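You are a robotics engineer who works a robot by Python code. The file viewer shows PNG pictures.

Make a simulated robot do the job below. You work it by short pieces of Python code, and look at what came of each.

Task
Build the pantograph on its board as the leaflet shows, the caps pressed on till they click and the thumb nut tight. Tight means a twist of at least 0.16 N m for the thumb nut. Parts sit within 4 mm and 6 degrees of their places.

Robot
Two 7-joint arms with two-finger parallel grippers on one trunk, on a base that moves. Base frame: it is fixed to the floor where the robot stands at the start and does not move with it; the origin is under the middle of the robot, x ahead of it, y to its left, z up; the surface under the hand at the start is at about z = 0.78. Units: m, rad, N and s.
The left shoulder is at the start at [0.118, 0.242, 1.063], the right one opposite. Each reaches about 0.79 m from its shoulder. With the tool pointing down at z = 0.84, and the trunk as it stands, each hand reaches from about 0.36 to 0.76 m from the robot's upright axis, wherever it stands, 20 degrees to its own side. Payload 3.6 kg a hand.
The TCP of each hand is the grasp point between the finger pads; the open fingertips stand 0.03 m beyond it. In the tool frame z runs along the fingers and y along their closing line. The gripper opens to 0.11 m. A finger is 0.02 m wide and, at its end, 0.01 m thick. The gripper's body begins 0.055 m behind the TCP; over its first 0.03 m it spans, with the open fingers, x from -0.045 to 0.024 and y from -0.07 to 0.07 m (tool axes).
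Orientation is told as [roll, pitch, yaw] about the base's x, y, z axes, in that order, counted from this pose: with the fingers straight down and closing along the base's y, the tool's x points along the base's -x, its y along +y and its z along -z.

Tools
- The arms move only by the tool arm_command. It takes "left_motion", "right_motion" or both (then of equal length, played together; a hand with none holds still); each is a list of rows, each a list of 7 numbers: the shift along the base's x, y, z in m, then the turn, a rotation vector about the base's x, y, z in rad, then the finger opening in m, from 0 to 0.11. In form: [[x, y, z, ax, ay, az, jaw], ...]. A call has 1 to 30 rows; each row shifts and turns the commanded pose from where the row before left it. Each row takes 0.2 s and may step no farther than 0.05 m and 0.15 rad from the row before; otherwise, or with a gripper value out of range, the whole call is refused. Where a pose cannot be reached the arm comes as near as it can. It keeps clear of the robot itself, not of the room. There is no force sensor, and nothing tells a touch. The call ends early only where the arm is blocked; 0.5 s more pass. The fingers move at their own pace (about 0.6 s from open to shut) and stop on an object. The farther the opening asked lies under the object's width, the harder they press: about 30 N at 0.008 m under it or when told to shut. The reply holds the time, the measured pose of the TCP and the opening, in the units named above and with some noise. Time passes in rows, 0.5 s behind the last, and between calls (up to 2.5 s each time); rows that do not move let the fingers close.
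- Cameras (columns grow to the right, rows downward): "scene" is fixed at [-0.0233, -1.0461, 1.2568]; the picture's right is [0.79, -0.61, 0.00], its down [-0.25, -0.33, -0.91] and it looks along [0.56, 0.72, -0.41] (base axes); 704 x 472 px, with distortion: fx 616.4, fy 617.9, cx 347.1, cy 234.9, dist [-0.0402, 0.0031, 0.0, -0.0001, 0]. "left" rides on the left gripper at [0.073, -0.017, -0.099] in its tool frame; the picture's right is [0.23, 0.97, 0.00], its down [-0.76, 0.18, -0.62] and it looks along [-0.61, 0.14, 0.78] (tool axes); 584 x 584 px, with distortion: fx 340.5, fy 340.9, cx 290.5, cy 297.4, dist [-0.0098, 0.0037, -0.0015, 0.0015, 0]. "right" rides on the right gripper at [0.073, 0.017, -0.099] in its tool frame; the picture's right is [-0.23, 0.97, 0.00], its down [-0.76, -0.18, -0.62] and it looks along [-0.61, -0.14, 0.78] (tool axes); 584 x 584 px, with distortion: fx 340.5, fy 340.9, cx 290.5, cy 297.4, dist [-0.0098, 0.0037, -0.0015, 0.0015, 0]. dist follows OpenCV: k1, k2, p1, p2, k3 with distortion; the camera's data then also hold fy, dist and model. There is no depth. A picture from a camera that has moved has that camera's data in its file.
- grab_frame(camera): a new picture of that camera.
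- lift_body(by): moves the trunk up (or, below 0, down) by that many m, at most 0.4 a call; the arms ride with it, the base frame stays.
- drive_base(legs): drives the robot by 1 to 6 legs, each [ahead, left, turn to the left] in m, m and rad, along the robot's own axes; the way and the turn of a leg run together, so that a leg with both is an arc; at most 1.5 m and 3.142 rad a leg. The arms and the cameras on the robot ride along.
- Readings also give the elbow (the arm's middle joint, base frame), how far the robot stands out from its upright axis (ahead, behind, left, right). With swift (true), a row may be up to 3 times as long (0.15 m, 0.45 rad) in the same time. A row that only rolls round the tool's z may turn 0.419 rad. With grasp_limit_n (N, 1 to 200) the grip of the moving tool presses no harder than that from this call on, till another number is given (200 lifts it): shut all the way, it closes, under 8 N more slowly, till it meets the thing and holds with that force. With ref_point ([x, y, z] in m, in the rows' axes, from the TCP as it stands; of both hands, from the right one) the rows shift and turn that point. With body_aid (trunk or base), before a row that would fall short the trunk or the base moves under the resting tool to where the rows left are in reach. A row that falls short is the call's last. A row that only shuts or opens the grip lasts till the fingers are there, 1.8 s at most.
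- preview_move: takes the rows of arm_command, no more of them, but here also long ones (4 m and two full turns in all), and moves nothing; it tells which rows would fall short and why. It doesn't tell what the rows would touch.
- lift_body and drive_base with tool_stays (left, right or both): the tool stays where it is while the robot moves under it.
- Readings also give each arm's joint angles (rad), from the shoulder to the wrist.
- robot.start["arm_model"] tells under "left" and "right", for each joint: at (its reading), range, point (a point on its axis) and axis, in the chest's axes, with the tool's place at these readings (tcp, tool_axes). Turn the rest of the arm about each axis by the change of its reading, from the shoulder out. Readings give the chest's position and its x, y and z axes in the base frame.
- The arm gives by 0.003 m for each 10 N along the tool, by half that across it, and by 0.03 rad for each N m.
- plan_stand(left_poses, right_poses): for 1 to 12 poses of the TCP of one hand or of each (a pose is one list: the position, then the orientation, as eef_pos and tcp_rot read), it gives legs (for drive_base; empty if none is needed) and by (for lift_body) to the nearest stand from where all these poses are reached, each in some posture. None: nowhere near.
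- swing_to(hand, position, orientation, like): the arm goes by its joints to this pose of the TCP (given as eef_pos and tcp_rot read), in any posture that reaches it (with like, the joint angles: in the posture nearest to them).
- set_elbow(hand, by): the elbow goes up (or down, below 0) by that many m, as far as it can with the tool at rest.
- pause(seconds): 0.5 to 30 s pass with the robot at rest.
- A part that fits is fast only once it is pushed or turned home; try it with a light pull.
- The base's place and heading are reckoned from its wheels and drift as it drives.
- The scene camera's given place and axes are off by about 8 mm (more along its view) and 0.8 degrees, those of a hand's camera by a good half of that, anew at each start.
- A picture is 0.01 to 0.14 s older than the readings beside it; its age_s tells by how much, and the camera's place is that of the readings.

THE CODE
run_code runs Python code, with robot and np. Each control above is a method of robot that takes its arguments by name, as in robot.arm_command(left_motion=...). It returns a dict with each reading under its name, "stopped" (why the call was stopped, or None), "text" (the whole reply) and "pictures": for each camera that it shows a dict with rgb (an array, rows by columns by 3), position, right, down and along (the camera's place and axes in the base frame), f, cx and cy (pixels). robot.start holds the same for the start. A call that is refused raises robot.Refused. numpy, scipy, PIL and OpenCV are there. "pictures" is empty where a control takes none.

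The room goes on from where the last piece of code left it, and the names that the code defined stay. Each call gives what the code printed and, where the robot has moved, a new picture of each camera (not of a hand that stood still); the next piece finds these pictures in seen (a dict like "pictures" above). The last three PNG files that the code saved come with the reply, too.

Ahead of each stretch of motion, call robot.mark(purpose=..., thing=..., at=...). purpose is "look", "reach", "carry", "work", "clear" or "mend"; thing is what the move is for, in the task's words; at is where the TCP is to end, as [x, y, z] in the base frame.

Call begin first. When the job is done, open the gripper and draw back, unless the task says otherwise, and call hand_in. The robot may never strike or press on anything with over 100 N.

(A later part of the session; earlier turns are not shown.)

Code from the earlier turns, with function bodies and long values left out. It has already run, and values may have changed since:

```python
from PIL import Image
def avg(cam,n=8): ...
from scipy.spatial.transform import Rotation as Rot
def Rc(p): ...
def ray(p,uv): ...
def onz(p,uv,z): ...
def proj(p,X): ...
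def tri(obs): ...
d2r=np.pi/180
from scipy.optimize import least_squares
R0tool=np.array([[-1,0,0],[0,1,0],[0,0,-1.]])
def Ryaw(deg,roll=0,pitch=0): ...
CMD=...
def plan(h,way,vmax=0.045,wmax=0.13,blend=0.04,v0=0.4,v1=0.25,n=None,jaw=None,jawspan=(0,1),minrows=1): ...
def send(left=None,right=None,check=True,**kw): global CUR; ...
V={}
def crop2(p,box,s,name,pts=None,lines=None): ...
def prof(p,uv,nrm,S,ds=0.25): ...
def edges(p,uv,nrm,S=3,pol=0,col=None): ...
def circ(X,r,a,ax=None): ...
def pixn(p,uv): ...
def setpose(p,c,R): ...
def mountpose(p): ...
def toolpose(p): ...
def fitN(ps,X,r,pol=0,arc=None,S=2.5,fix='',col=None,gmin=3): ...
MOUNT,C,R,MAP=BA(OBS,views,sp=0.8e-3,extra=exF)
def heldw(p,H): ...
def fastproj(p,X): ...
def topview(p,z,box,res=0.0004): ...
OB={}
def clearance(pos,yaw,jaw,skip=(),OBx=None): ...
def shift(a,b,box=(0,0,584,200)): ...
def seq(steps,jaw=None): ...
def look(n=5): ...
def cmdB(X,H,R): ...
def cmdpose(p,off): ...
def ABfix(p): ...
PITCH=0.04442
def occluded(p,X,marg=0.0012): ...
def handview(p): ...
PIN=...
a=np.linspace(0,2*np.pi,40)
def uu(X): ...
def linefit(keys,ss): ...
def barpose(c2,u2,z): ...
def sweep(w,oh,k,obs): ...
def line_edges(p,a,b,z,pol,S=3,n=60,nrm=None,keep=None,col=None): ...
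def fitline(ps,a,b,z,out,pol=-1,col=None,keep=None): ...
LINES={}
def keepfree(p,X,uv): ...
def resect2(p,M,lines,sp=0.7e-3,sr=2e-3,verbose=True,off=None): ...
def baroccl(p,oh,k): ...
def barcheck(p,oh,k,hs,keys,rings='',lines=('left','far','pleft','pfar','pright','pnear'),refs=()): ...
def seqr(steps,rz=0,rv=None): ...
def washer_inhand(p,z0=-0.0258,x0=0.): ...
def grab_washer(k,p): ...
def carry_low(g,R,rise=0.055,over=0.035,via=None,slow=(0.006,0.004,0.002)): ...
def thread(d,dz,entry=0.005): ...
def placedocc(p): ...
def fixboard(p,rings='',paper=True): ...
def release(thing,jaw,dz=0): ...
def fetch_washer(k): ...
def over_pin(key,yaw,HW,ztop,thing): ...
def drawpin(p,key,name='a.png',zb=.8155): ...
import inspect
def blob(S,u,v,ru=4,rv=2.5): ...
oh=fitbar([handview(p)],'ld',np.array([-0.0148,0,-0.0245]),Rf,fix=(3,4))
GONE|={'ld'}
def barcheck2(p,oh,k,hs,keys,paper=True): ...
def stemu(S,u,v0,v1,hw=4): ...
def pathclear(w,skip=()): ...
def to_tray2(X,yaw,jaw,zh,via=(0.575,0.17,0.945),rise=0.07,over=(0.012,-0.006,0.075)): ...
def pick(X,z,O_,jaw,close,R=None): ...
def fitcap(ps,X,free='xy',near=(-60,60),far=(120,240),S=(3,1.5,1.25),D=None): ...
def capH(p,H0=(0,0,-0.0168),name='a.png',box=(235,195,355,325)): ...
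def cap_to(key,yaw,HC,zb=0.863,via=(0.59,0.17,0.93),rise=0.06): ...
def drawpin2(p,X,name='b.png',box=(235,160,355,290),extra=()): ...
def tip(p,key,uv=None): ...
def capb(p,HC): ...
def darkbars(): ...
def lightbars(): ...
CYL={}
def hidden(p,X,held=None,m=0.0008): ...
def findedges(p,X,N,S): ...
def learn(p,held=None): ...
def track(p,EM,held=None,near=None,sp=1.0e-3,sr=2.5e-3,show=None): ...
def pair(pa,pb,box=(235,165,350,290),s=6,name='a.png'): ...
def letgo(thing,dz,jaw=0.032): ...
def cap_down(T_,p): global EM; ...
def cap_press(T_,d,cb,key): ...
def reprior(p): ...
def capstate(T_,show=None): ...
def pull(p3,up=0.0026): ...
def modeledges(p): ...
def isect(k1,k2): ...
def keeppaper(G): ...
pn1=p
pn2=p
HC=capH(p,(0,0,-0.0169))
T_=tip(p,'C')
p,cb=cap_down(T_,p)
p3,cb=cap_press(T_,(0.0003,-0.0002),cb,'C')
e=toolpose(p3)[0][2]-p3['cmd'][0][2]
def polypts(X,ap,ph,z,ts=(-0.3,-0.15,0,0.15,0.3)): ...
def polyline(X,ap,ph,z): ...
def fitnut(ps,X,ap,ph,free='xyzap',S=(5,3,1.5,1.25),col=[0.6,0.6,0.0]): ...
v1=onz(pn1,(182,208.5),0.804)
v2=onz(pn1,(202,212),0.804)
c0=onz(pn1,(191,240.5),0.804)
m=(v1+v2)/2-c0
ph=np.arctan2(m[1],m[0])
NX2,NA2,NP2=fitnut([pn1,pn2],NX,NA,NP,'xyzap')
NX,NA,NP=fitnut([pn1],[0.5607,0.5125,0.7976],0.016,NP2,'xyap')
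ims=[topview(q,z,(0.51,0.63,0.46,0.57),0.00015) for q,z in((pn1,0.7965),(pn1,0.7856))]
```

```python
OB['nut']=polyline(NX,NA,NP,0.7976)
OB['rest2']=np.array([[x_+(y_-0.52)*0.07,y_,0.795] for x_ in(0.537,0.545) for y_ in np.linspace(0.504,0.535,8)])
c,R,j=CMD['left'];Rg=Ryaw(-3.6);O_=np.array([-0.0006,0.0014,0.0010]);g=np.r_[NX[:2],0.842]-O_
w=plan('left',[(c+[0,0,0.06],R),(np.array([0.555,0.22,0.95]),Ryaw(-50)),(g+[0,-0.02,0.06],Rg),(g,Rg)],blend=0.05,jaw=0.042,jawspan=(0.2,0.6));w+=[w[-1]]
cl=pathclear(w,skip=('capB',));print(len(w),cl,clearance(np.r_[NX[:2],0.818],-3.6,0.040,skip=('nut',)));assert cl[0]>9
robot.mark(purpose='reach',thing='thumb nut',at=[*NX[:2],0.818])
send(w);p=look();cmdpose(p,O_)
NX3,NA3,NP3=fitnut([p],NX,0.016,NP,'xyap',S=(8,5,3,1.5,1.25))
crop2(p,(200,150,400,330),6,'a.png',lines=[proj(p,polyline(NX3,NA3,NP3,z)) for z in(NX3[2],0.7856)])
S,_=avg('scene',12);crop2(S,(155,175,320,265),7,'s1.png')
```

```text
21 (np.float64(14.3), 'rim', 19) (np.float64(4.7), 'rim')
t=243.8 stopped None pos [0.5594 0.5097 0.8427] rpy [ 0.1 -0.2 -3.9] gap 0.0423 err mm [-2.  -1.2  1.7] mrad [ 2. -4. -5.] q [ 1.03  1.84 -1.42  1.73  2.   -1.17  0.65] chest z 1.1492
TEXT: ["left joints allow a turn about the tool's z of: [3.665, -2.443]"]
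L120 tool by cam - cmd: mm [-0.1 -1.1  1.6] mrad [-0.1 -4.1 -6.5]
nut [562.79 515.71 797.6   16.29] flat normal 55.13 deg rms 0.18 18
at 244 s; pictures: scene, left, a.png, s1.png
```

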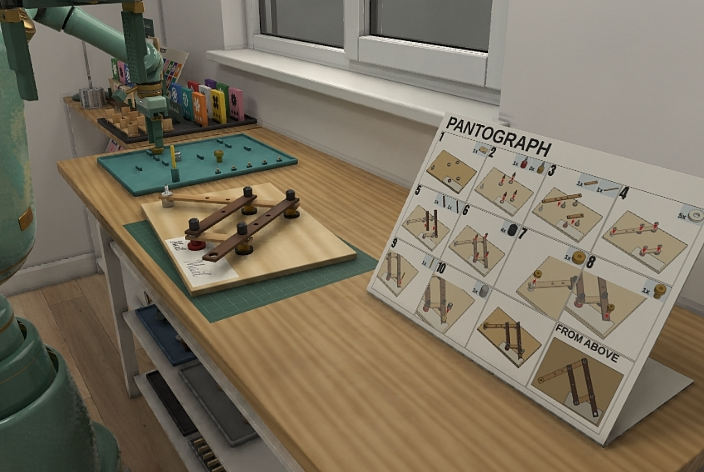

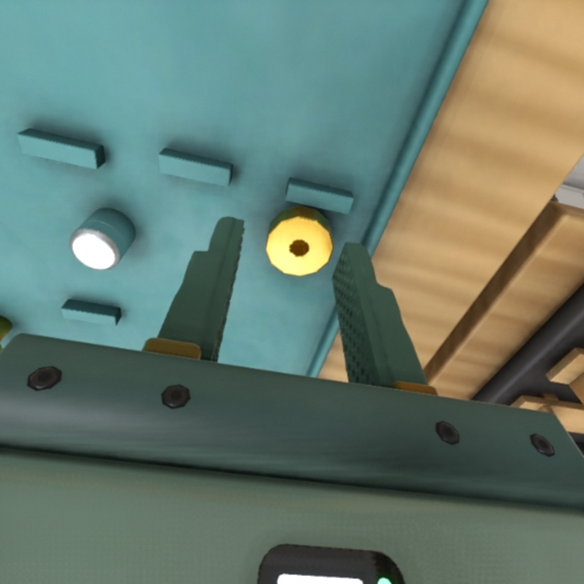

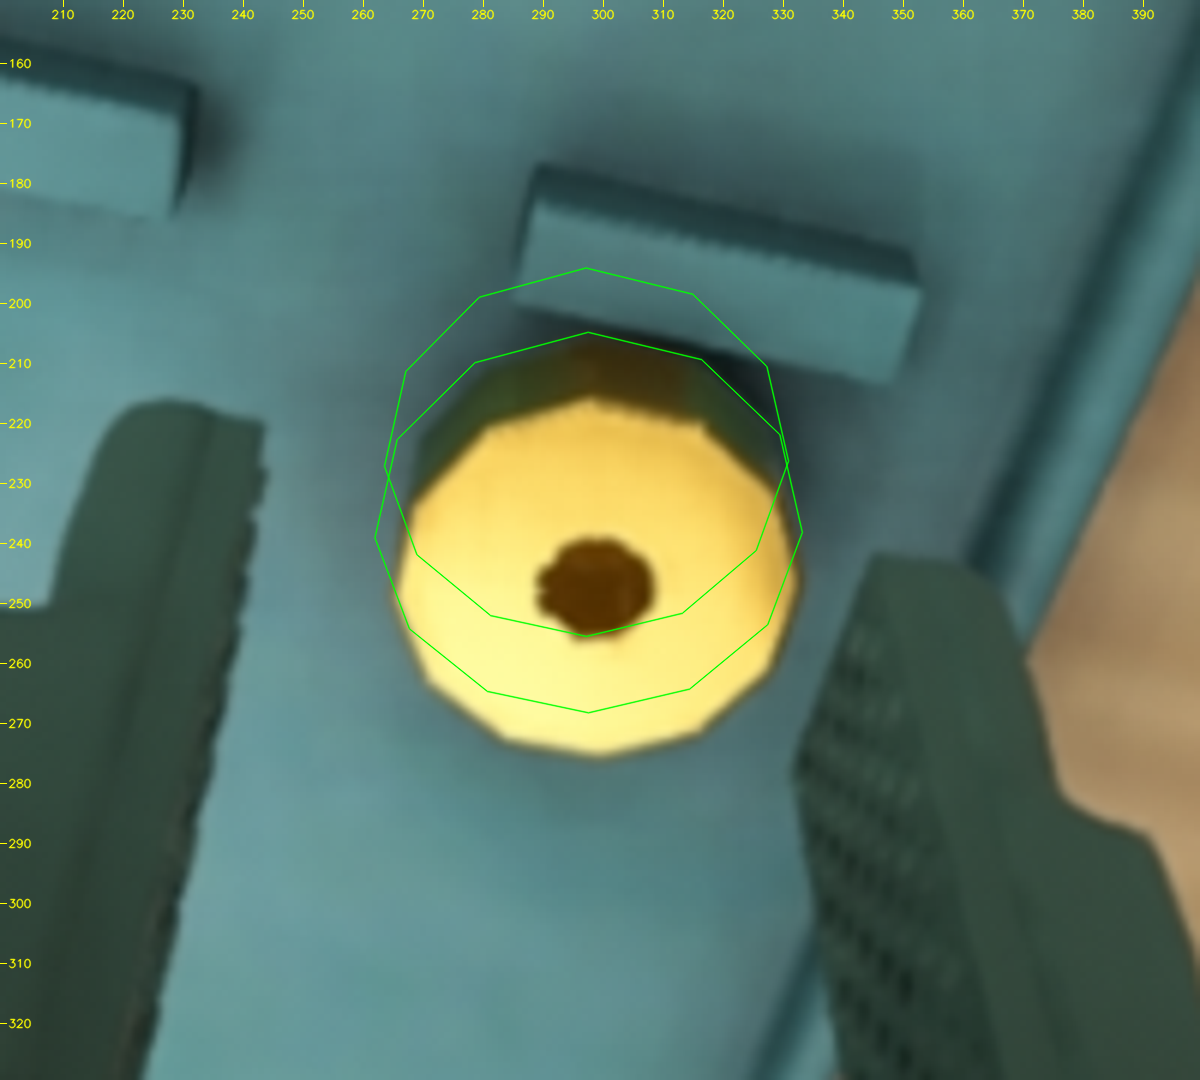

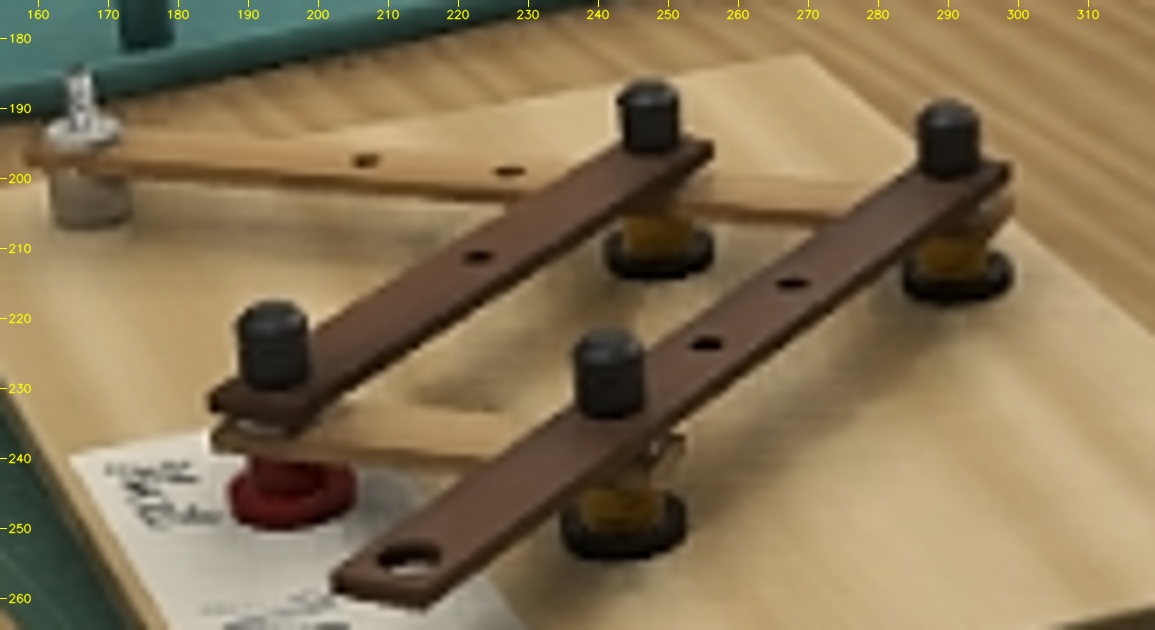

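```python
pn3=p;O_=np.array([-0.0010,-0.0008,0.0015]);mountpose(p);t,_=toolpose(p);setpose(p,p['position']+p['cmd'][0]+O_-t,Rc(p))
for uv in[(352.7,197),(347.5,213.3),(288.5,182.5),(285,199.3)]:print('rest2 here',onz(p,uv,0.7946))
for uv in[(127,214),(141,210),(161,265)]:print('rest2 pn1',onz(pn1,uv,0.7946))
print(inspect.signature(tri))
for z in(0.7976,0.800,0.802,0.804):print(z,onz(p,(298.9,247.5),z),onz(pn1,(191,240.5),z))
X0=onz(p,(298.9,247.5),0.802)
NX3,NA3,NP3=fitnut([p],X0,0.0155,NP,'xyap',S=(3,1.5,1.25))
crop2(p,(200,150,400,330),6,'a.png',lines=[proj(p,polyline(NX3,NA3,NP3,z)) for z in(NX3[2],NX3[2]-0.012)])
crop2(S,(140,138,175,165),28,'s1.png')
```

```text
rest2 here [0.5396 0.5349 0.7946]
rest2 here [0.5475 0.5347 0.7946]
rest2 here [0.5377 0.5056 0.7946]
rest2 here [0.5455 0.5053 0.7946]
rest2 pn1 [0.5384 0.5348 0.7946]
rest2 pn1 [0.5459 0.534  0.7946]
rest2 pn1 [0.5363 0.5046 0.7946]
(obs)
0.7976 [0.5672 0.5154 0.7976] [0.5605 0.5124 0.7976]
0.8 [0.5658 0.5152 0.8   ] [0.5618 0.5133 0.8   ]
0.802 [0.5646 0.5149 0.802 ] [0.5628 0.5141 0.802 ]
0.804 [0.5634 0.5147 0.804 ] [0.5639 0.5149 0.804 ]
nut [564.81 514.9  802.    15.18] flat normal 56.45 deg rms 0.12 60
at 244 s; pictures: a.png, s1.png
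```

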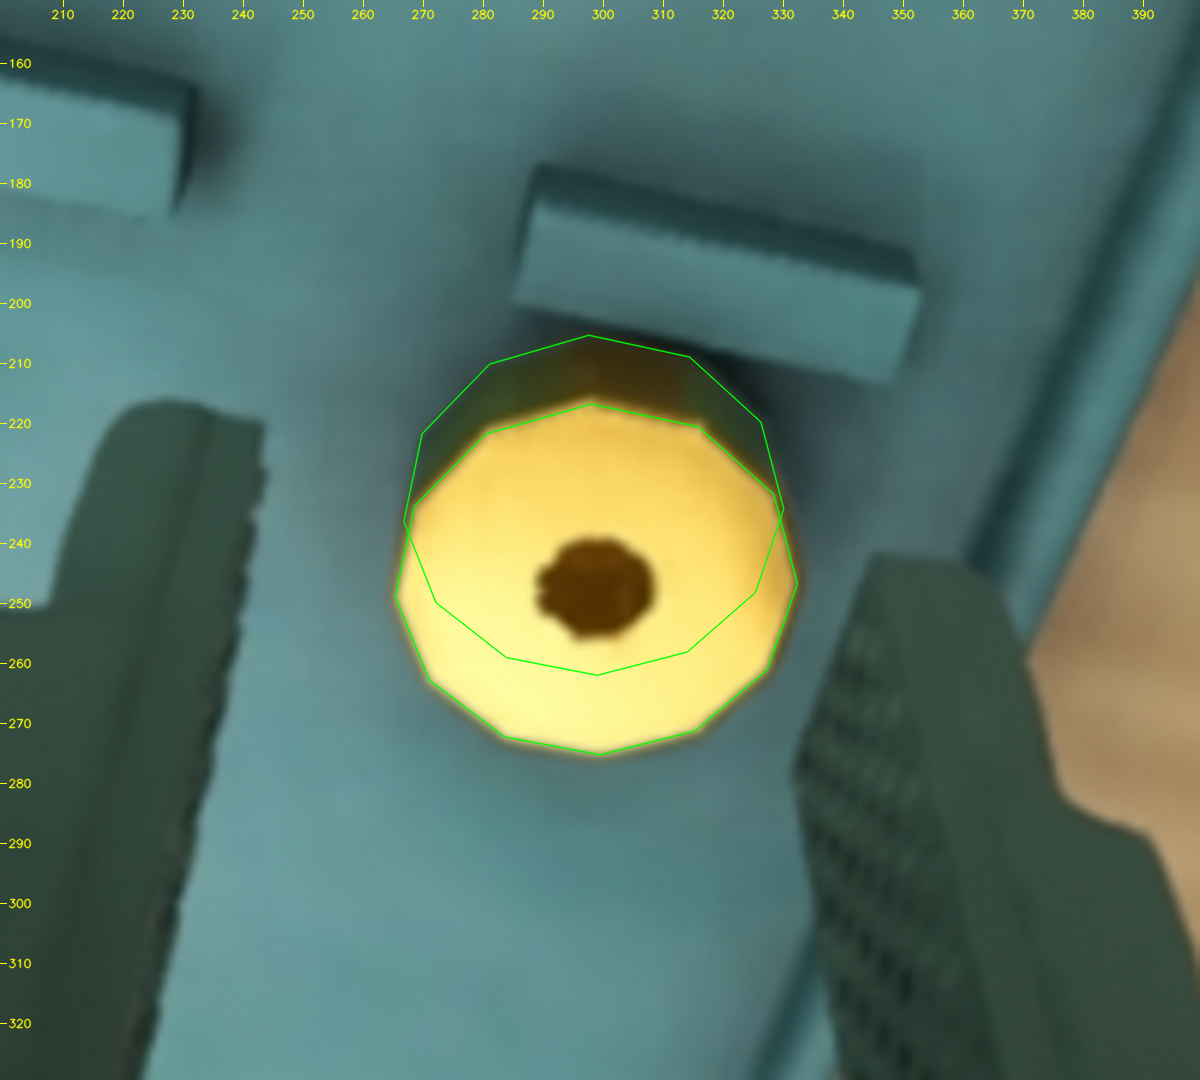

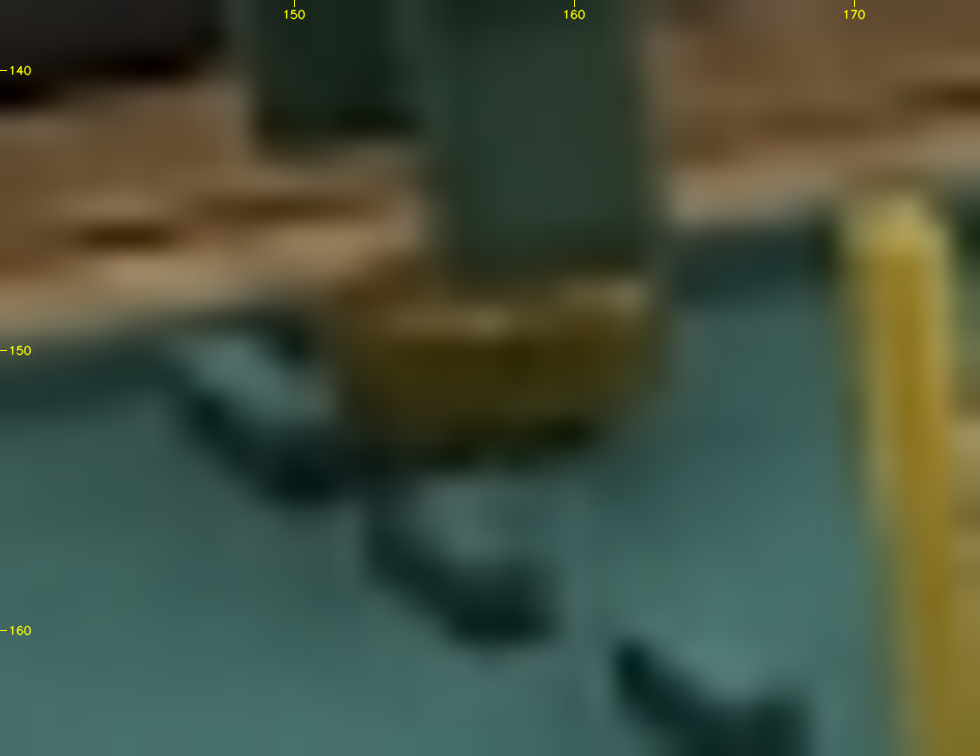

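```python
Xn=onz(p,(298.9,247.5),0.8018);Xn[:2]+=NX3[:2]-X0[:2];print(Xn)
O2=np.array([-0.0008,0.0002,0.0011]);Rg=Ryaw(-3.4);gc=np.r_[Xn[:2],0.8203]-O2
w=plan('left',[(gc+[0,0,0.012],Rg),(gc,Rg)],vmax=0.014,blend=0.003,v1=0.2,jaw=0.038,jawspan=(0,0.5));w+=[(gc,Rg,0.018)]*3
send(w,grasp_limit_n=12);p=look();pgrip=p
h=handview(p)
HN,NAh,NPh=fitnut([h],[0,0,-0.0185],0.0153,0,'xyap',S=(5,3,1.5,1.25))
crop2(h,(225,190,365,330),7,'a.png',lines=[proj(h,polyline(HN,NAh,NPh,z)) for z in(HN[2],HN[2]-0.012)]+[proj(h,circ(HN,0.0045,a))])
```

```text
[0.5649 0.5149 0.8018]
t=246.0 stopped None pos [0.564  0.5147 0.8196] rpy [ 0.1 -0.1 -3.7] gap 0.0313 err mm [-1.7 -0.   0.4] mrad [ 2. -1. -6.] q [ 1.01  1.8  -1.46  1.67  1.98 -1.11  0.62] chest z 1.1492
TEXT: ["left joints allow a turn about the tool's z of: [3.665, -2.443]"]
L121 tool by cam - cmd: mm [-0.7 -0.4  2. ] mrad [ 0.9  0.9 -4. ]
nut [ -0.01   0.15 -18.5   15.18] flat normal 0.47 deg rms 0.08 50
at 246 s; pictures: scene, left, a.png
```

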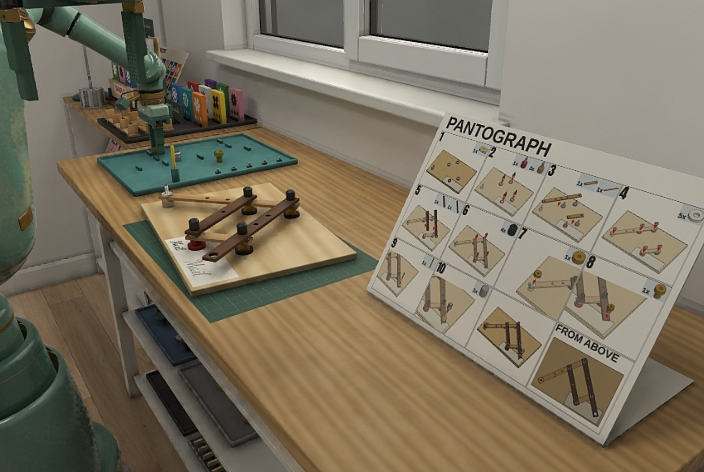

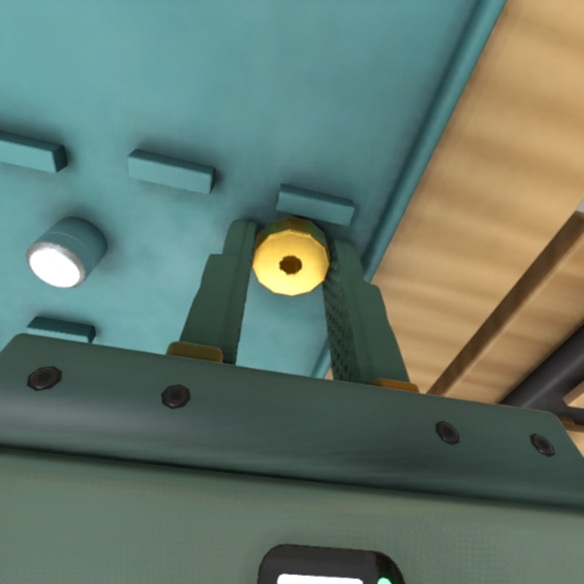

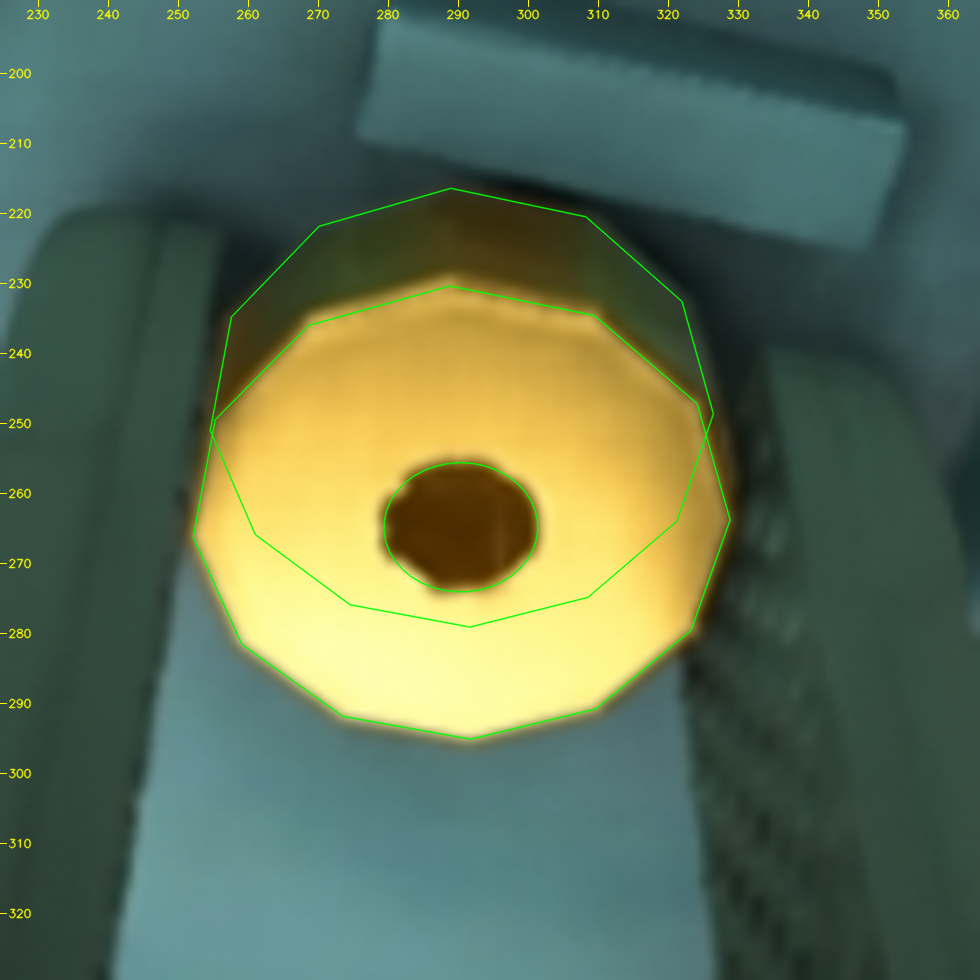

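```python
GONE.add('nut');HELD=(HN,0.0166,0.0162)
Rn=Ryaw(20);g=cmdB([*PIN['P'],0.880+0.0162],HN,Rn)+[0.0005,0,0];c,R,j=CMD['left']
w=plan('left',[(c+[0.002,0,0.125],R),(np.array([0.47,0.27,0.955]),Ryaw(10)),(g+[0,0,0.03],Rn),(g,Rn)],blend=0.045,v0=0.3,v1=0.15);w+=[w[-1]]
cl=pathclear(w[2:],skip=('capB',));print(len(w),cl,[np.round(x_[0],3).tolist() for x_ in w]);assert cl[0]>20
robot.mark(purpose='carry',thing='thumb nut',at=[*PIN['P'],0.86])
send(w);p=look();p1=p
h=handview(p);HN2,_,_=fitnut([h],HN,NAh,NPh,'xyap',S=(2,1.25))
fixboard(p)
crop2(p,(215,140,365,310),7,'a.png',lines=[proj(p,circ([*PIN['P'],z],r_,a)) for z,r_ in((.8195,.012),(.838,.003))])
```

```text
16 (np.float64(21.6), 'rim', 0) [[0.566, 0.515, 0.841], [0.567, 0.515, 0.879], [0.566, 0.511, 0.921], [0.554, 0.481, 0.945], [0.539, 0.442, 0.947], [0.523, 0.403, 0.949], [0.507, 0.364, 0.951], [0.492, 0.325, 0.953], [0.476, 0.285, 0.954], [0.462, 0.245, 0.953], [0.449, 0.205, 0.951], [0.435, 0.165, 0.948], [0.424, 0.131, 0.943], [0.419, 0.117, 0.927], [0.419, 0.117, 0.915], [0.419, 0.117, 0.915]]
t=249.6 stopped None pos [0.4168 0.117  0.916 ] rpy [-0.2 -0.2 19.8] gap 0.0313 err mm [-2.7 -0.2  1. ] mrad [-3. -4. -3.] q [ 1.38  0.94 -1.31  2.38  2.1  -2.1   2.99] chest z 1.1479
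TEXT: ["left joints allow a turn about the tool's z of: [6.283, 0.0]"]
L122 tool by cam - cmd: mm [-125.4   -2.7  202.5] mrad [1284.8 2372.1  830.6]
numpy/_core/fromnumeric.py:3860: RuntimeWarning: Mean of empty slice.
  return _methods._mean(a, axis=axis, dtype=dtype,
numpy/_core/_methods.py:144: RuntimeWarning: invalid value encountered in scalar divide
  ret = ret.dtype.type(ret / rcount)
nut [ -0.01   0.15 -18.5   15.18] flat normal 0.47 deg rms nan 0
pts 0 med 0.00 [] | tool-cmd [-25.42   0.46  40.07] [1284.8 2372.1  830.6] sd [0.7 0.7 0.7 2.  2.  2. ]
at 250 s; pictures: scene, left, a.png
```

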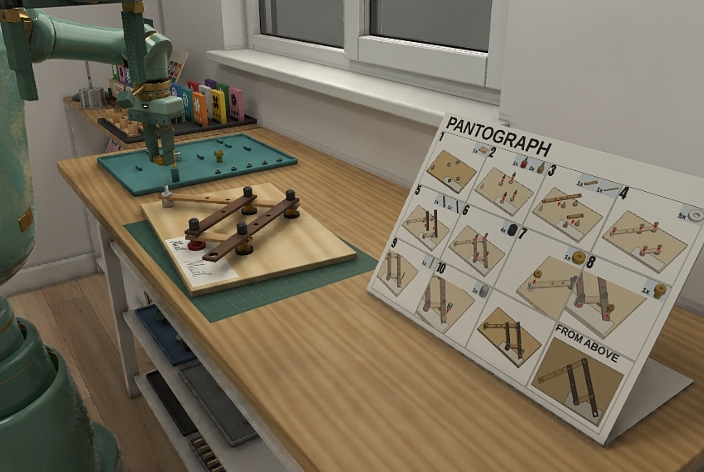

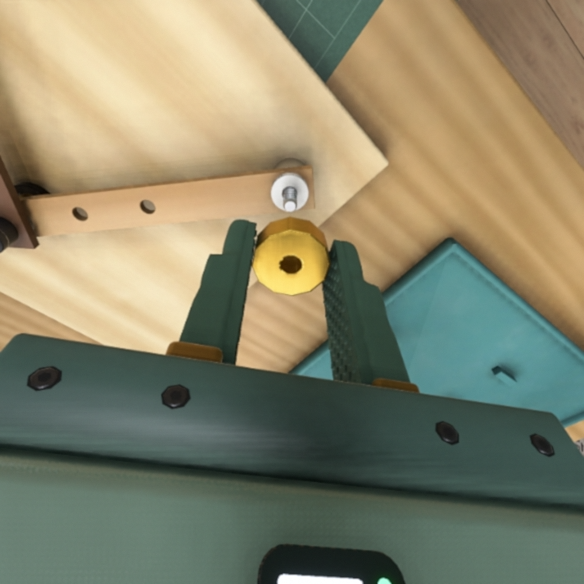

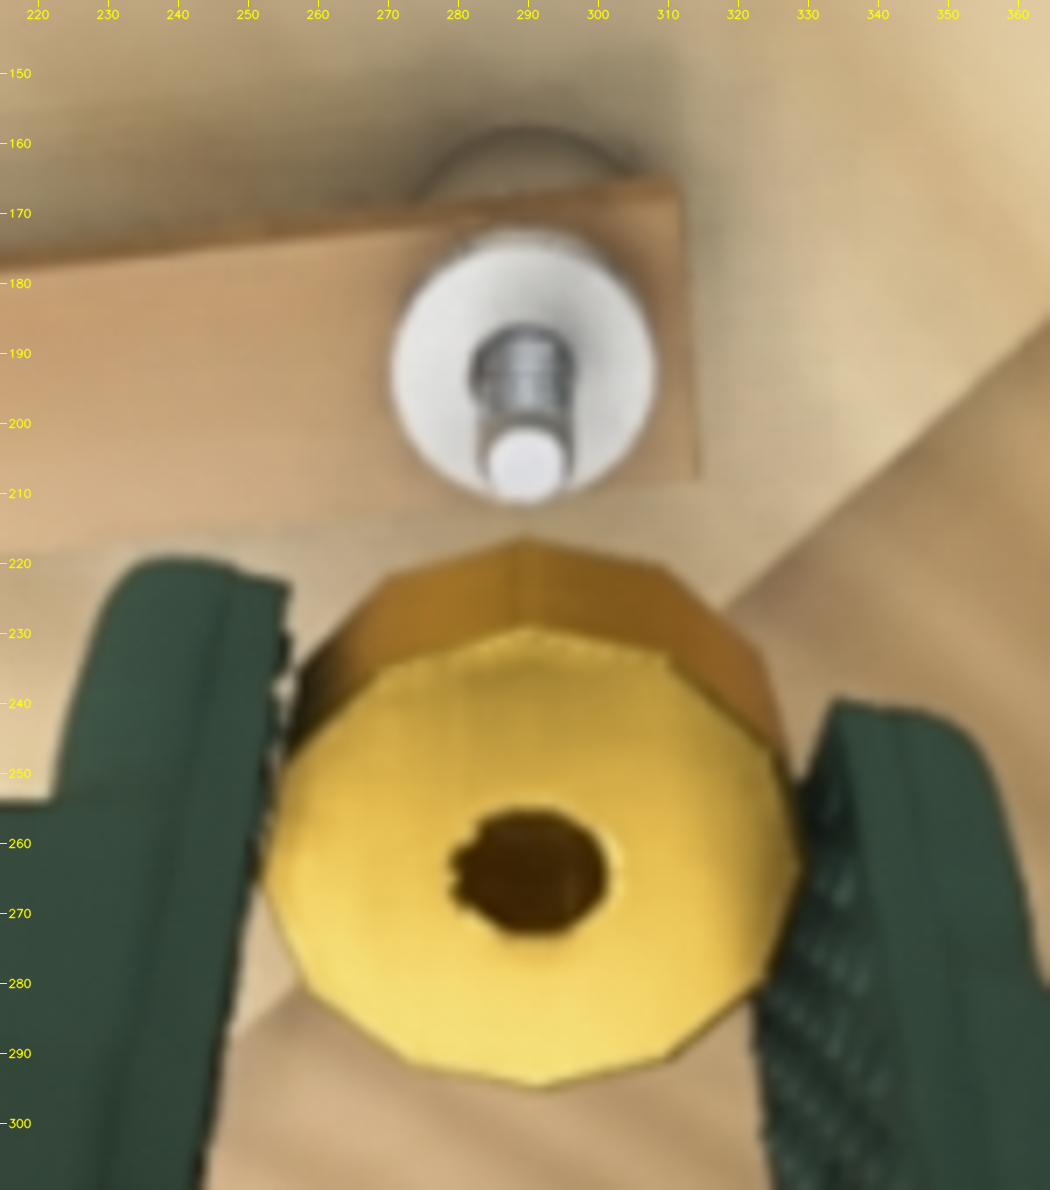

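```python
h0=oh['E'][0][0]
RNUT=Ryaw(20)
Rn=Rot.from_rotvec(MOUNT[3:]).as_matrix().T@R0tool.T@Rc(h0);print(Rn)
q=dict(V['L119']);mountpose(q);t,Rt=toolpose(q);print('check L119',(t-q['cmd'][0])*1e3,Rot.from_matrix(Rt@q['cmd'][1].T).as_rotvec()*1e3)
p.pop('prior',None);mountpose(p);t,Rt=toolpose(p);print((t-p['cmd'][0])*1e3,Rot.from_matrix(Rt@p['cmd'][1].T).as_rotvec()*1e3)
h=handview(p);HN2,_,_=fitnut([h],HN,NAh,NPh,'xyap',S=(2,1.25),col=[0.3,0.3,-0.8])
fixboard(p)
q=fitN([p],onz(p,(289.6,206.2),0.838),0.003,pol=-1,S=2,fix='z');TP=q['X'];print('tip',TP,q['r'],q['rms'],(TP[:2]-PIN['P'])*1e3)
qw=fitN([p],onz(p,(289.3,193),0.8195),0.011,pol=-1,S=2,fix='z',arc=[(-110,-30),(30,150),(210,250)],col=[0,0,1]);print('washer',qw['X'],qw['r'],qw['rms'])
nb=heldw(p,HN-[0,0,0.0162]);print('nut bottom',nb,(TP-nb)*1e3)
crop2(p,(215,140,365,310),7,'a.png',lines=[proj(p,circ([*TP[:2],z],r_,a)) for z,r_ in((.8195,.004),(.838,.003),(0.792,0.012))]+[proj(p,circ(qw['X'],qw['r'],a))]+[proj(h,polyline(HN,NAh,NPh,z)) for z in(HN[2],HN[2]-0.012)]);
```

```text
[[ 0.2269 -0.7615 -0.6071]
 [ 0.9739  0.1774  0.1414]
 [ 0.     -0.6234  0.7819]]
check L119 [-1.8796  0.6236 -0.1057] [ 1.2947  0.8254 -0.0582]
[-2.1472  1.3336  0.6387] [-1.0007 -2.8367 -0.7587]
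nut [ -0.24   0.15 -18.5   15.73] flat normal -0.63 deg rms 0.13 33
pts 0 med 0.00 [('left', 42, 0.05, 0.4), ('far', 20, -0.01, 0.08), ('near', 30, -0.03, 0.23)] | tool-cmd [-1.19  1.95  0.03] [-0.5 -2.2 -1. ] sd [0.28 0.46 0.41 1.57 1.38 0.82]
tip [0.4189 0.1191 0.838 ] 0.002959595261453526 0.17060893284932976 [0.3912 0.5687]
washer [0.4194 0.1189 0.8195] 0.010987820071945714 0.06771578203394675
nut bottom [0.4183 0.1192 0.8803] [  0.6088  -0.1667 -42.3316]
at 250 s; pictures: a.png
```

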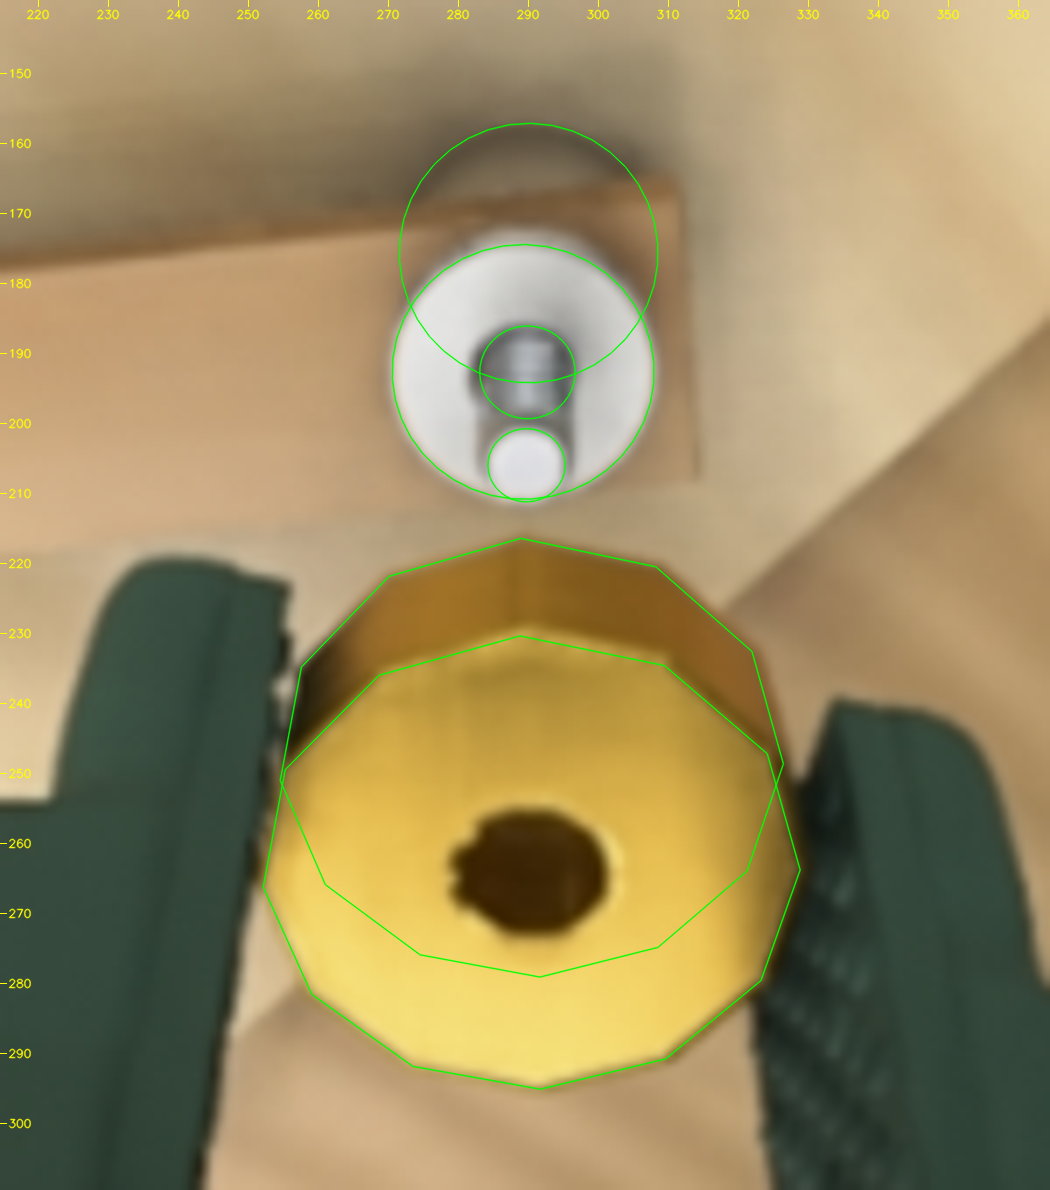

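```python
def edgesc(p,uv,nrm,S,cols=None):
    t,I,Q=prof(p,uv,nrm,S);G=np.gradient(I,t,axis=1)
    g=np.linalg.norm(G,axis=2) if cols is None else np.einsum('ijk,ik->ij',G,cols)
    k=g[:,1:-1].argmax(1)+1;i=np.arange(len(uv));a_,b_,c_=g[i,k-1],g[i,k],g[i,k+1];d=np.clip(0.5*(a_-c_)/(a_-2*b_+c_-1e-9),-1,1)
    off=t[k]+d*(t[1]-t[0]);ok=(k>1)&(k<len(t)-2)&(uv.min(1)>3)&(uv.max(1)<580);cl_=G[i,k]/(np.linalg.norm(G[i,k],axis=1,keepdims=True)+1e-9)
    return uv+nrm*off[:,None],b_,ok,cl_
def imgn(p,X,N):
    uv=np.stack(fastproj(p,X),1);t2=np.stack(fastproj(p,X+np.cross(N,[0,0,1.])*1e-4),1)-uv;n=np.c_[t2[:,1],-t2[:,0]];n/=np.linalg.norm(n,axis=1,keepdims=True)+1e-12
    n*=np.sign(np.sum(n*(np.stack(fastproj(p,X+N*1e-4),1)-uv),1))[:,None];return uv,n
def seg(a_,b_,z,step=0.002):
    a_,b_=np.array(a_[:2]),np.array(b_[:2]);L=np.linalg.norm(b_-a_);u_=(b_-a_)/L;s=np.arange(0,L,step);return np.c_[a_+s[:,None]*u_,np.full(len(s),z)],np.tile([-u_[1],u_[0],0],(len(s),1))
def arc3(c_,r_,z,a0,a1,n=15):
    an=np.linspace(a0,a1,n);N=np.c_[np.cos(an),np.sin(an),np.zeros(n)];return np.r_[c_[:2],z]+r_*N,N
def learn2(p,parts,held=None,S=2.5,gmin=4):
    X=np.concatenate([q[0] for q in parts]);N=np.concatenate([q[1] for q in parts]);v=~hidden(p,X,held);X,N=X[v],N[v]
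    uv,n=imgn(p,X,N);e,g,ok,cl_=edgesc(p,uv,n,S);ok&=g>gmin;d=ray(p,e[ok]);C=p['position']
    return C+d*((X[ok,2]-C[2])/d[:,2])[:,None],N[ok],cl_[ok]
def track2(p,EM,held=None,near=None,sp=1.0e-3,sr=2.0e-3,show=None,SS=(5,2.5,1.5)):
    reprior(p);C0,R0_=p['prior'];x=np.zeros(6);X,N,CL=EM
    for S_ in SS:
        v=~hidden(p,X,held);Xv,Nv=X[v],N[v];uv,n=imgn(p,Xv,Nv);e,g,ok,_=edgesc(p,uv,n,S_,CL[v]);ok&=g>3;Xv,e,n=Xv[ok],e[ok],n[ok];nn=pixn(p,e)
        wt=np.ones(len(Xv)) if near is None else 1/np.sqrt(1+(np.linalg.norm(Xv[:,:2]-near[:2],axis=1)/0.06)**2)
        def f(x,parts=False):
            c=(Xv-C0-x[:3]*1e-3)@(Rot.from_rotvec(x[3:]*1e-3).as_matrix()@R0_);r_=np.sum((c[:,:2]/c[:,2:]-nn)*n,1)*340.7
            if parts: return r_
            q=r_*wt/0.4;return np.r_[np.sign(q)*np.sqrt(2*(np.sqrt(1+q*q)-1)),x[:3]/(sp*1e3),x[3:]/(sr*1e3)]
        o=least_squares(f,x);x=o.x;setpose(p,C0+x[:3]*1e-3,Rot.from_rotvec(x[3:]*1e-3).as_matrix()@R0_)
    t,Rt=toolpose(p);r_=f(x,True)
    print('track n',len(r_),'rms %.2f'%(np.median(np.abs(r_))*1.48),'tool-cmd',np.round((t-p['cmd'][0])*1e3,2),np.round(Rot.from_matrix(Rt@p['cmd'][1].T).as_rotvec()*1e3,1))
    if show: crop2(p,(0,0,584,390),2,show,pts=proj(p,Xv))
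HN=np.array([-0.00015,0.00015,-0.0185]);HELD=(HN,0.0166,0.0125)
P_=np.array(PIN['P']);uL=(np.array(PIN['B'])-P_);uL/=np.linalg.norm(uL);vL=np.array([-uL[1],uL[0]]);Cc=p['position'];aC=np.arctan2(*(Cc[:2]-P_)[::-1])
sg=np.sign((Cc[:2]-P_)@vL)
cor=isect('left','near');print(cor,{k:(np.round(LINES[k]['a'],3),np.round(LINES[k]['b'],3)) for k in('left','near')})
ul=isect('left','far')-cor;ul/=np.linalg.norm(ul);un=np.array(LINES['near']['a'])-cor;un/=np.linalg.norm(un)
parts=[seg(P_-uL*0.012+vL*sg*0.0124,P_+uL*0.155+vL*sg*0.0124,0.8095,0.0015),seg(cor+ul*0.003,cor+ul*0.13,0.792,0.0015),seg(cor+un*0.003,cor+un*0.11,0.792,0.0015),
       arc3(P_+uL*2*PITCH,0.0046,0.8155,0,2*np.pi,16),arc3(P_+uL*3*PITCH,0.0046,0.8155,0,2*np.pi,16),arc3(P_,0.012,0.792,aC-0.8,aC+0.8,15)]
EMP=learn2(p,parts,HELD);print(len(EMP[0]));crop2(p,(0,0,584,390),2,'b.png',pts=proj(p,EMP[0]))
nb=heldw(p,HN-[0,0,0.0162]);d=TP-nb;print(d);dz=nb[2]-0.8402
send(seq([[d[0],d[1],-dz*0.3],[0,0,-dz*0.3],[0,0,-dz*0.22],[0,0,-dz*0.12],[0,0,-dz*0.06],[0,0,0]]));p=look();p2=p
track2(p,EMP,HELD,TP,show='a.png');nb=heldw(p,HN-[0,0,0.0162]);print('nut bottom',nb,(TP-nb)*1e3)
```

```text
[0.3774 0.167 ] {'left': (array([0.387, 0.165]), array([0.654, 0.113])), 'near': (array([ 0.3  , -0.226]), array([0.375, 0.156]))}
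171
[ 0.0007 -0.0001 -0.0423]
t=251.0 stopped None pos [0.4196 0.1171 0.8764] rpy [-0.2 -0.2 19.8] gap 0.0313 err mm [-0.6  0.   1.5] mrad [-3. -4. -3.] q [ 1.26  0.93 -1.32  2.34  1.92 -2.03  2.91] chest z 1.1478
TEXT: ["left joints allow a turn about the tool's z of: [6.283, -0.175]"]
L123 tool by cam - cmd: mm [-1.   0.1  0.9] mrad [-2.5 -3.6 -2.6]
track n 148 rms 0.24 tool-cmd [-0.33  1.48 -0.2 ] [-1.5 -3.5 -1.2]
nut bottom [0.4198 0.1186 0.84  ] [-0.9052  0.5074 -1.9636]
at 251 s; pictures: scene, left, b.png, a.png
```

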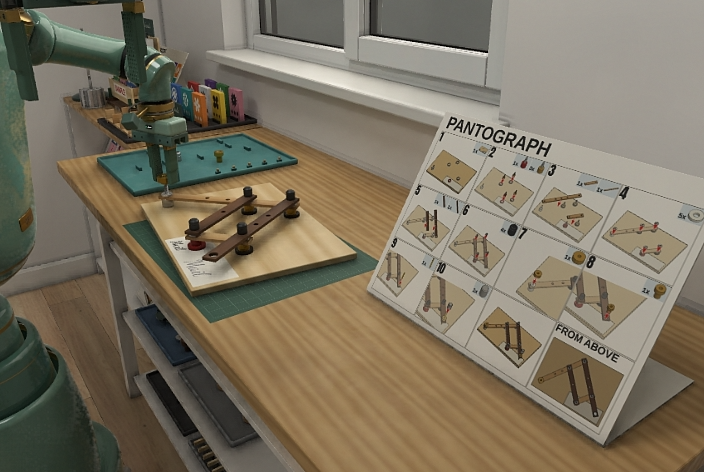

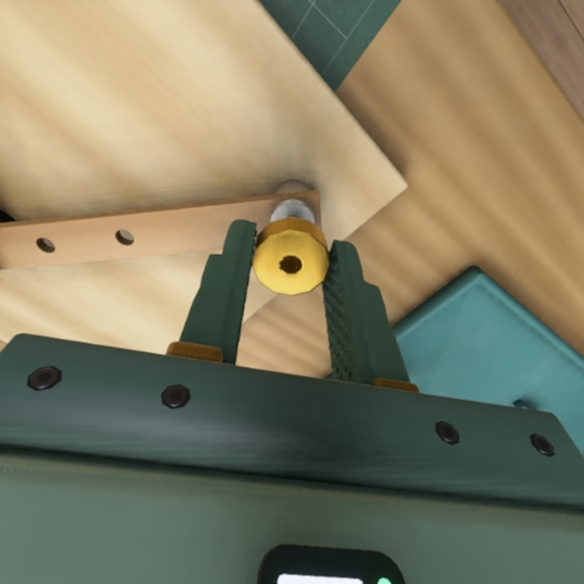

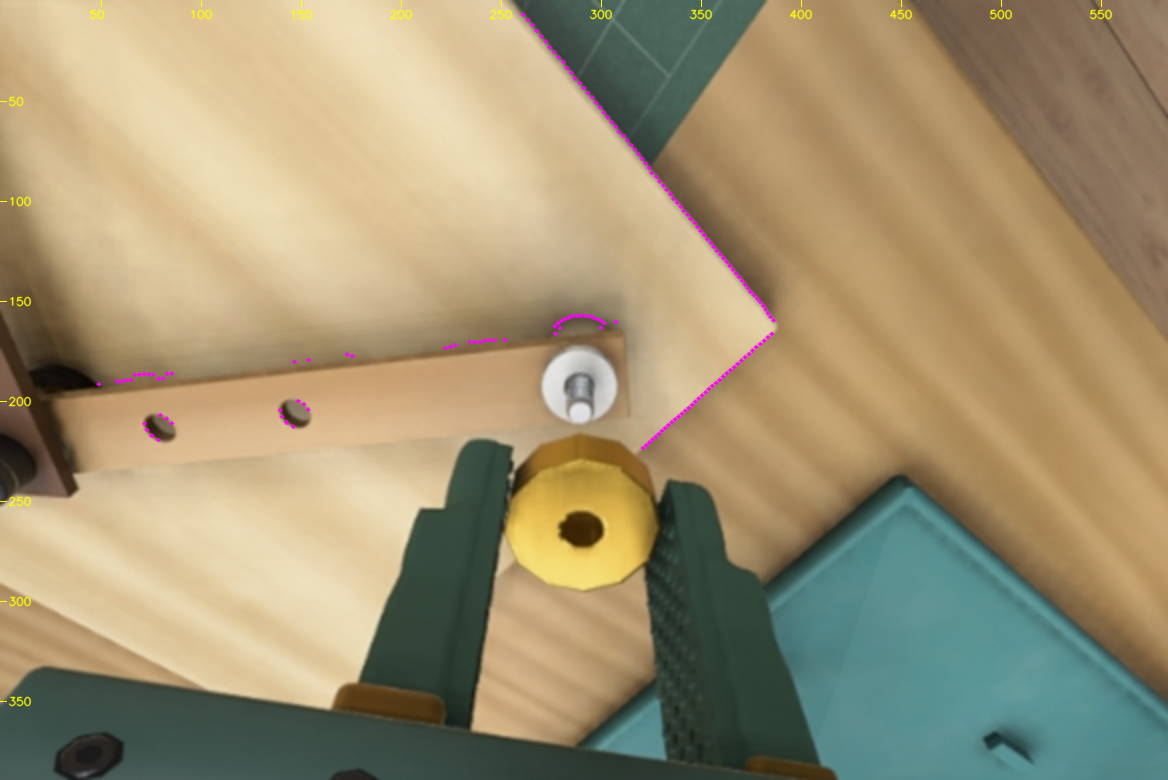

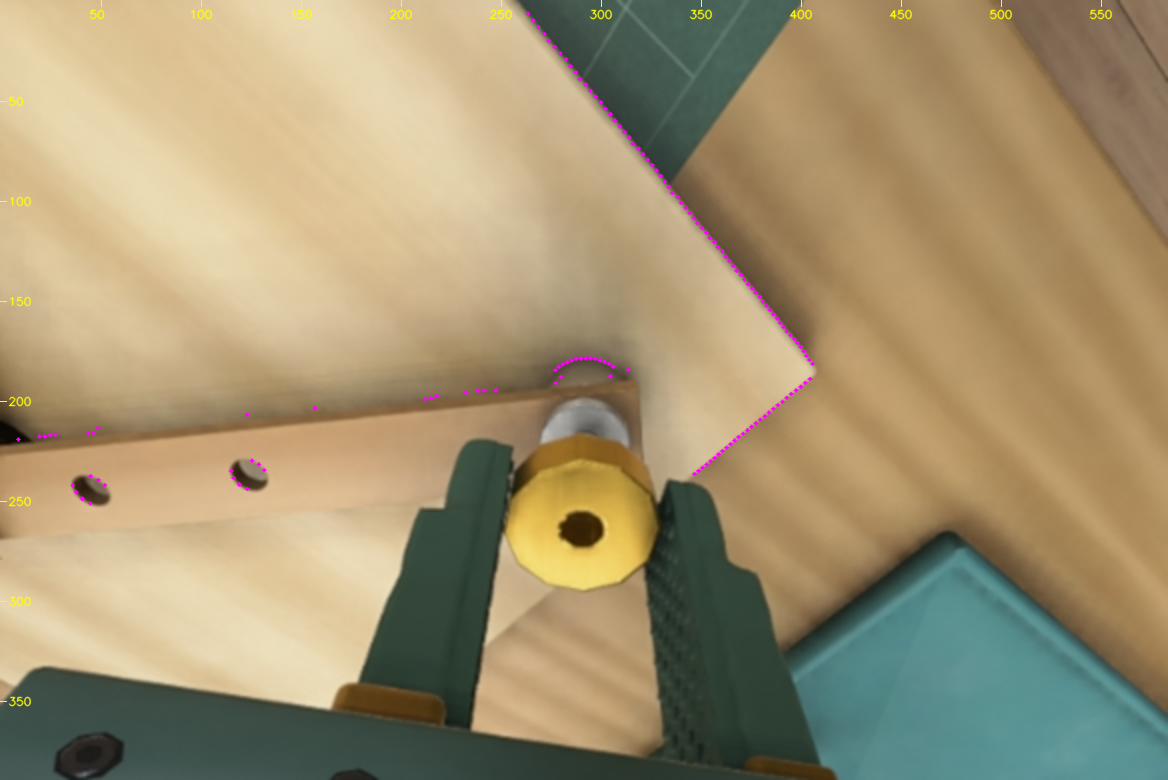

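```python
def washer(p,X0):
    q=fitN([p],X0,0.011,pol=-1,S=3,fix='zr',arc=[(-85,-35),(35,85)],col=[0,0,1]);return q
w1=washer(p1,qw['X']);w2=washer(p2,qw['X']);print(w1['X'],w1['rms'],w2['X'],w2['rms'],(w2['X']-w1['X'])*1e3)
crop2(p2,(245,170,340,260),11,'a.png',lines=[proj(p2,circ(w1['X'],0.011,a)),proj(p2,circ([*TP[:2],0.8195],0.004,a))]);
```

```text
[0.4194 0.119  0.8195] 0.0939561466967262 [0.4194 0.1191 0.8195] 0.15673534656965266 [0.0956 0.1074 0.    ]
at 251 s; pictures: a.png
```

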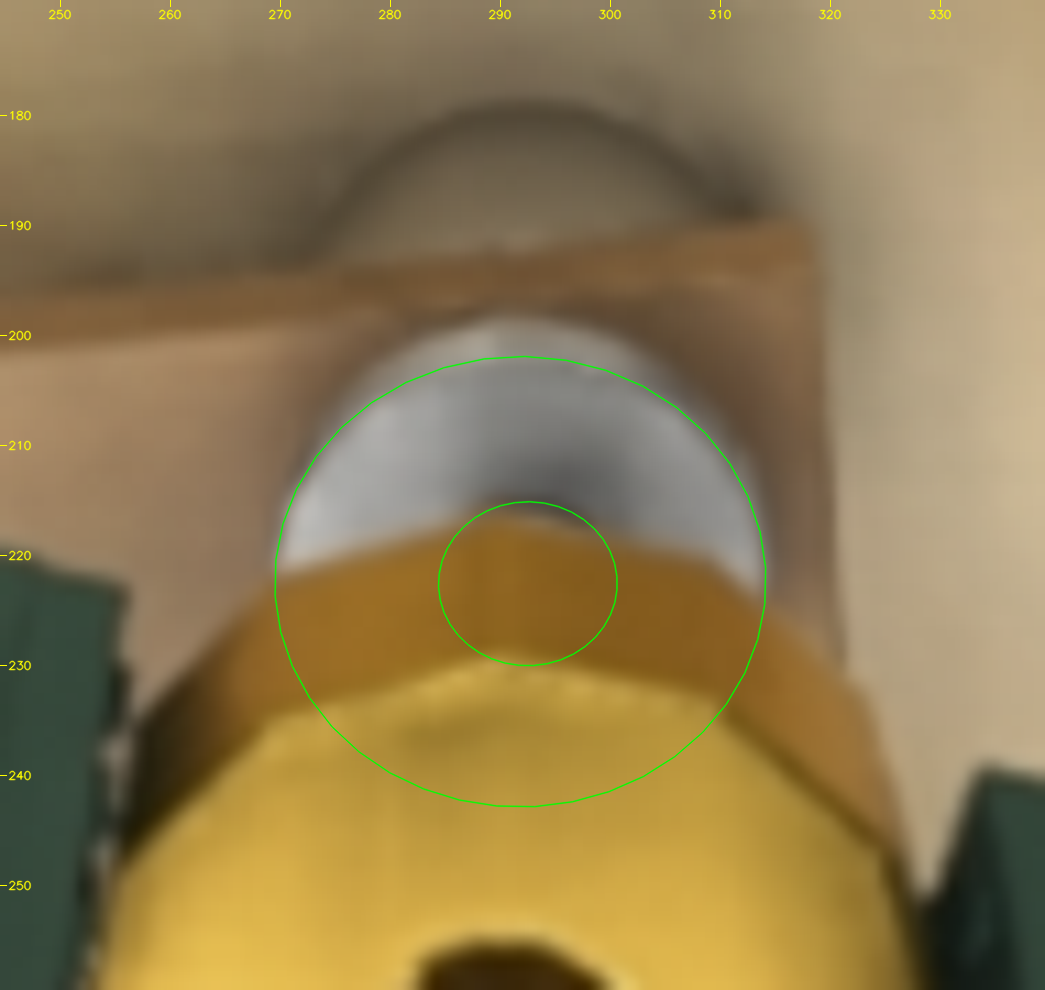

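```python
def nutstate(show=None):
    p=look();track2(p,EMP,HELD,TP,show=show);nb=heldw(p,HN-[0,0,0.0162]);print('nut bottom',np.round(nb,4),'post-nut',np.round((TP-nb)*1e3,2),'nut shift',shift(p1,p,(262,235,320,290)));return p,nb
send(seq([[-0.0008,0.0005,-0.0005],[0,0,-0.002],[0,0,-0.002],[0,0,-0.0025],[0,0,0]]))
p,nb=nutstate()
e=toolpose(p)[0][2]-p['cmd'][0][2]
if e<0.0008 and np.linalg.norm((TP-nb)[:2])<0.001:
    send(seq([[*((TP-nb)[:2]*0.6),-0.002],[0,0,-0.002],[0,0,-0.002],[0,0,0]]));p,nb=nutstate()
crop2(p,(225,170,365,310),7,'a.png');
```

```text
t=252.4 stopped None pos [0.4191 0.1176 0.8691] rpy [-0.2 -0.3 19.8] gap 0.0313 err mm [-0.3  0.   1.2] mrad [-2. -6. -3.] q [ 1.24  0.93 -1.32  2.34  1.9  -2.02  2.9 ] chest z 1.1478
TEXT: ["left joints allow a turn about the tool's z of: [6.283, -0.175]"]
L124 tool by cam - cmd: mm [0.5 0.7 1.4] mrad [-1.2 -5.9 -1.4]
track n 152 rms 0.20 tool-cmd [ 0.    1.87 -0.11] [ 0.3 -6.  -0.1]
nut bottom [0.4194 0.1195 0.8331] post-nut [-0.53 -0.44  4.94] nut shift [ 0.0423 -0.0632]
t=253.2 stopped None pos [0.4194 0.1173 0.864 ] rpy [-0.2 -0.3 19.8] gap 0.0313 err mm [0.3 0.  2.1] mrad [-2. -6. -3.] q [ 1.22  0.93 -1.33  2.33  1.87 -2.02  2.89] chest z 1.1478
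TEXT: ["left joints allow a turn about the tool's z of: [6.283, -0.175]"]
L125 tool by cam - cmd: mm [0.4 0.1 1.7] mrad [-1.7 -7.1 -3.5]
track n 144 rms 0.22 tool-cmd [0.34 2.02 0.78] [ 1.1 -7.  -1.3]
nut bottom [0.4195 0.1194 0.8279] post-nut [-0.59 -0.36 10.05] nut shift [0.0234 0.0784]
at 253 s; pictures: scene, left, a.png
```

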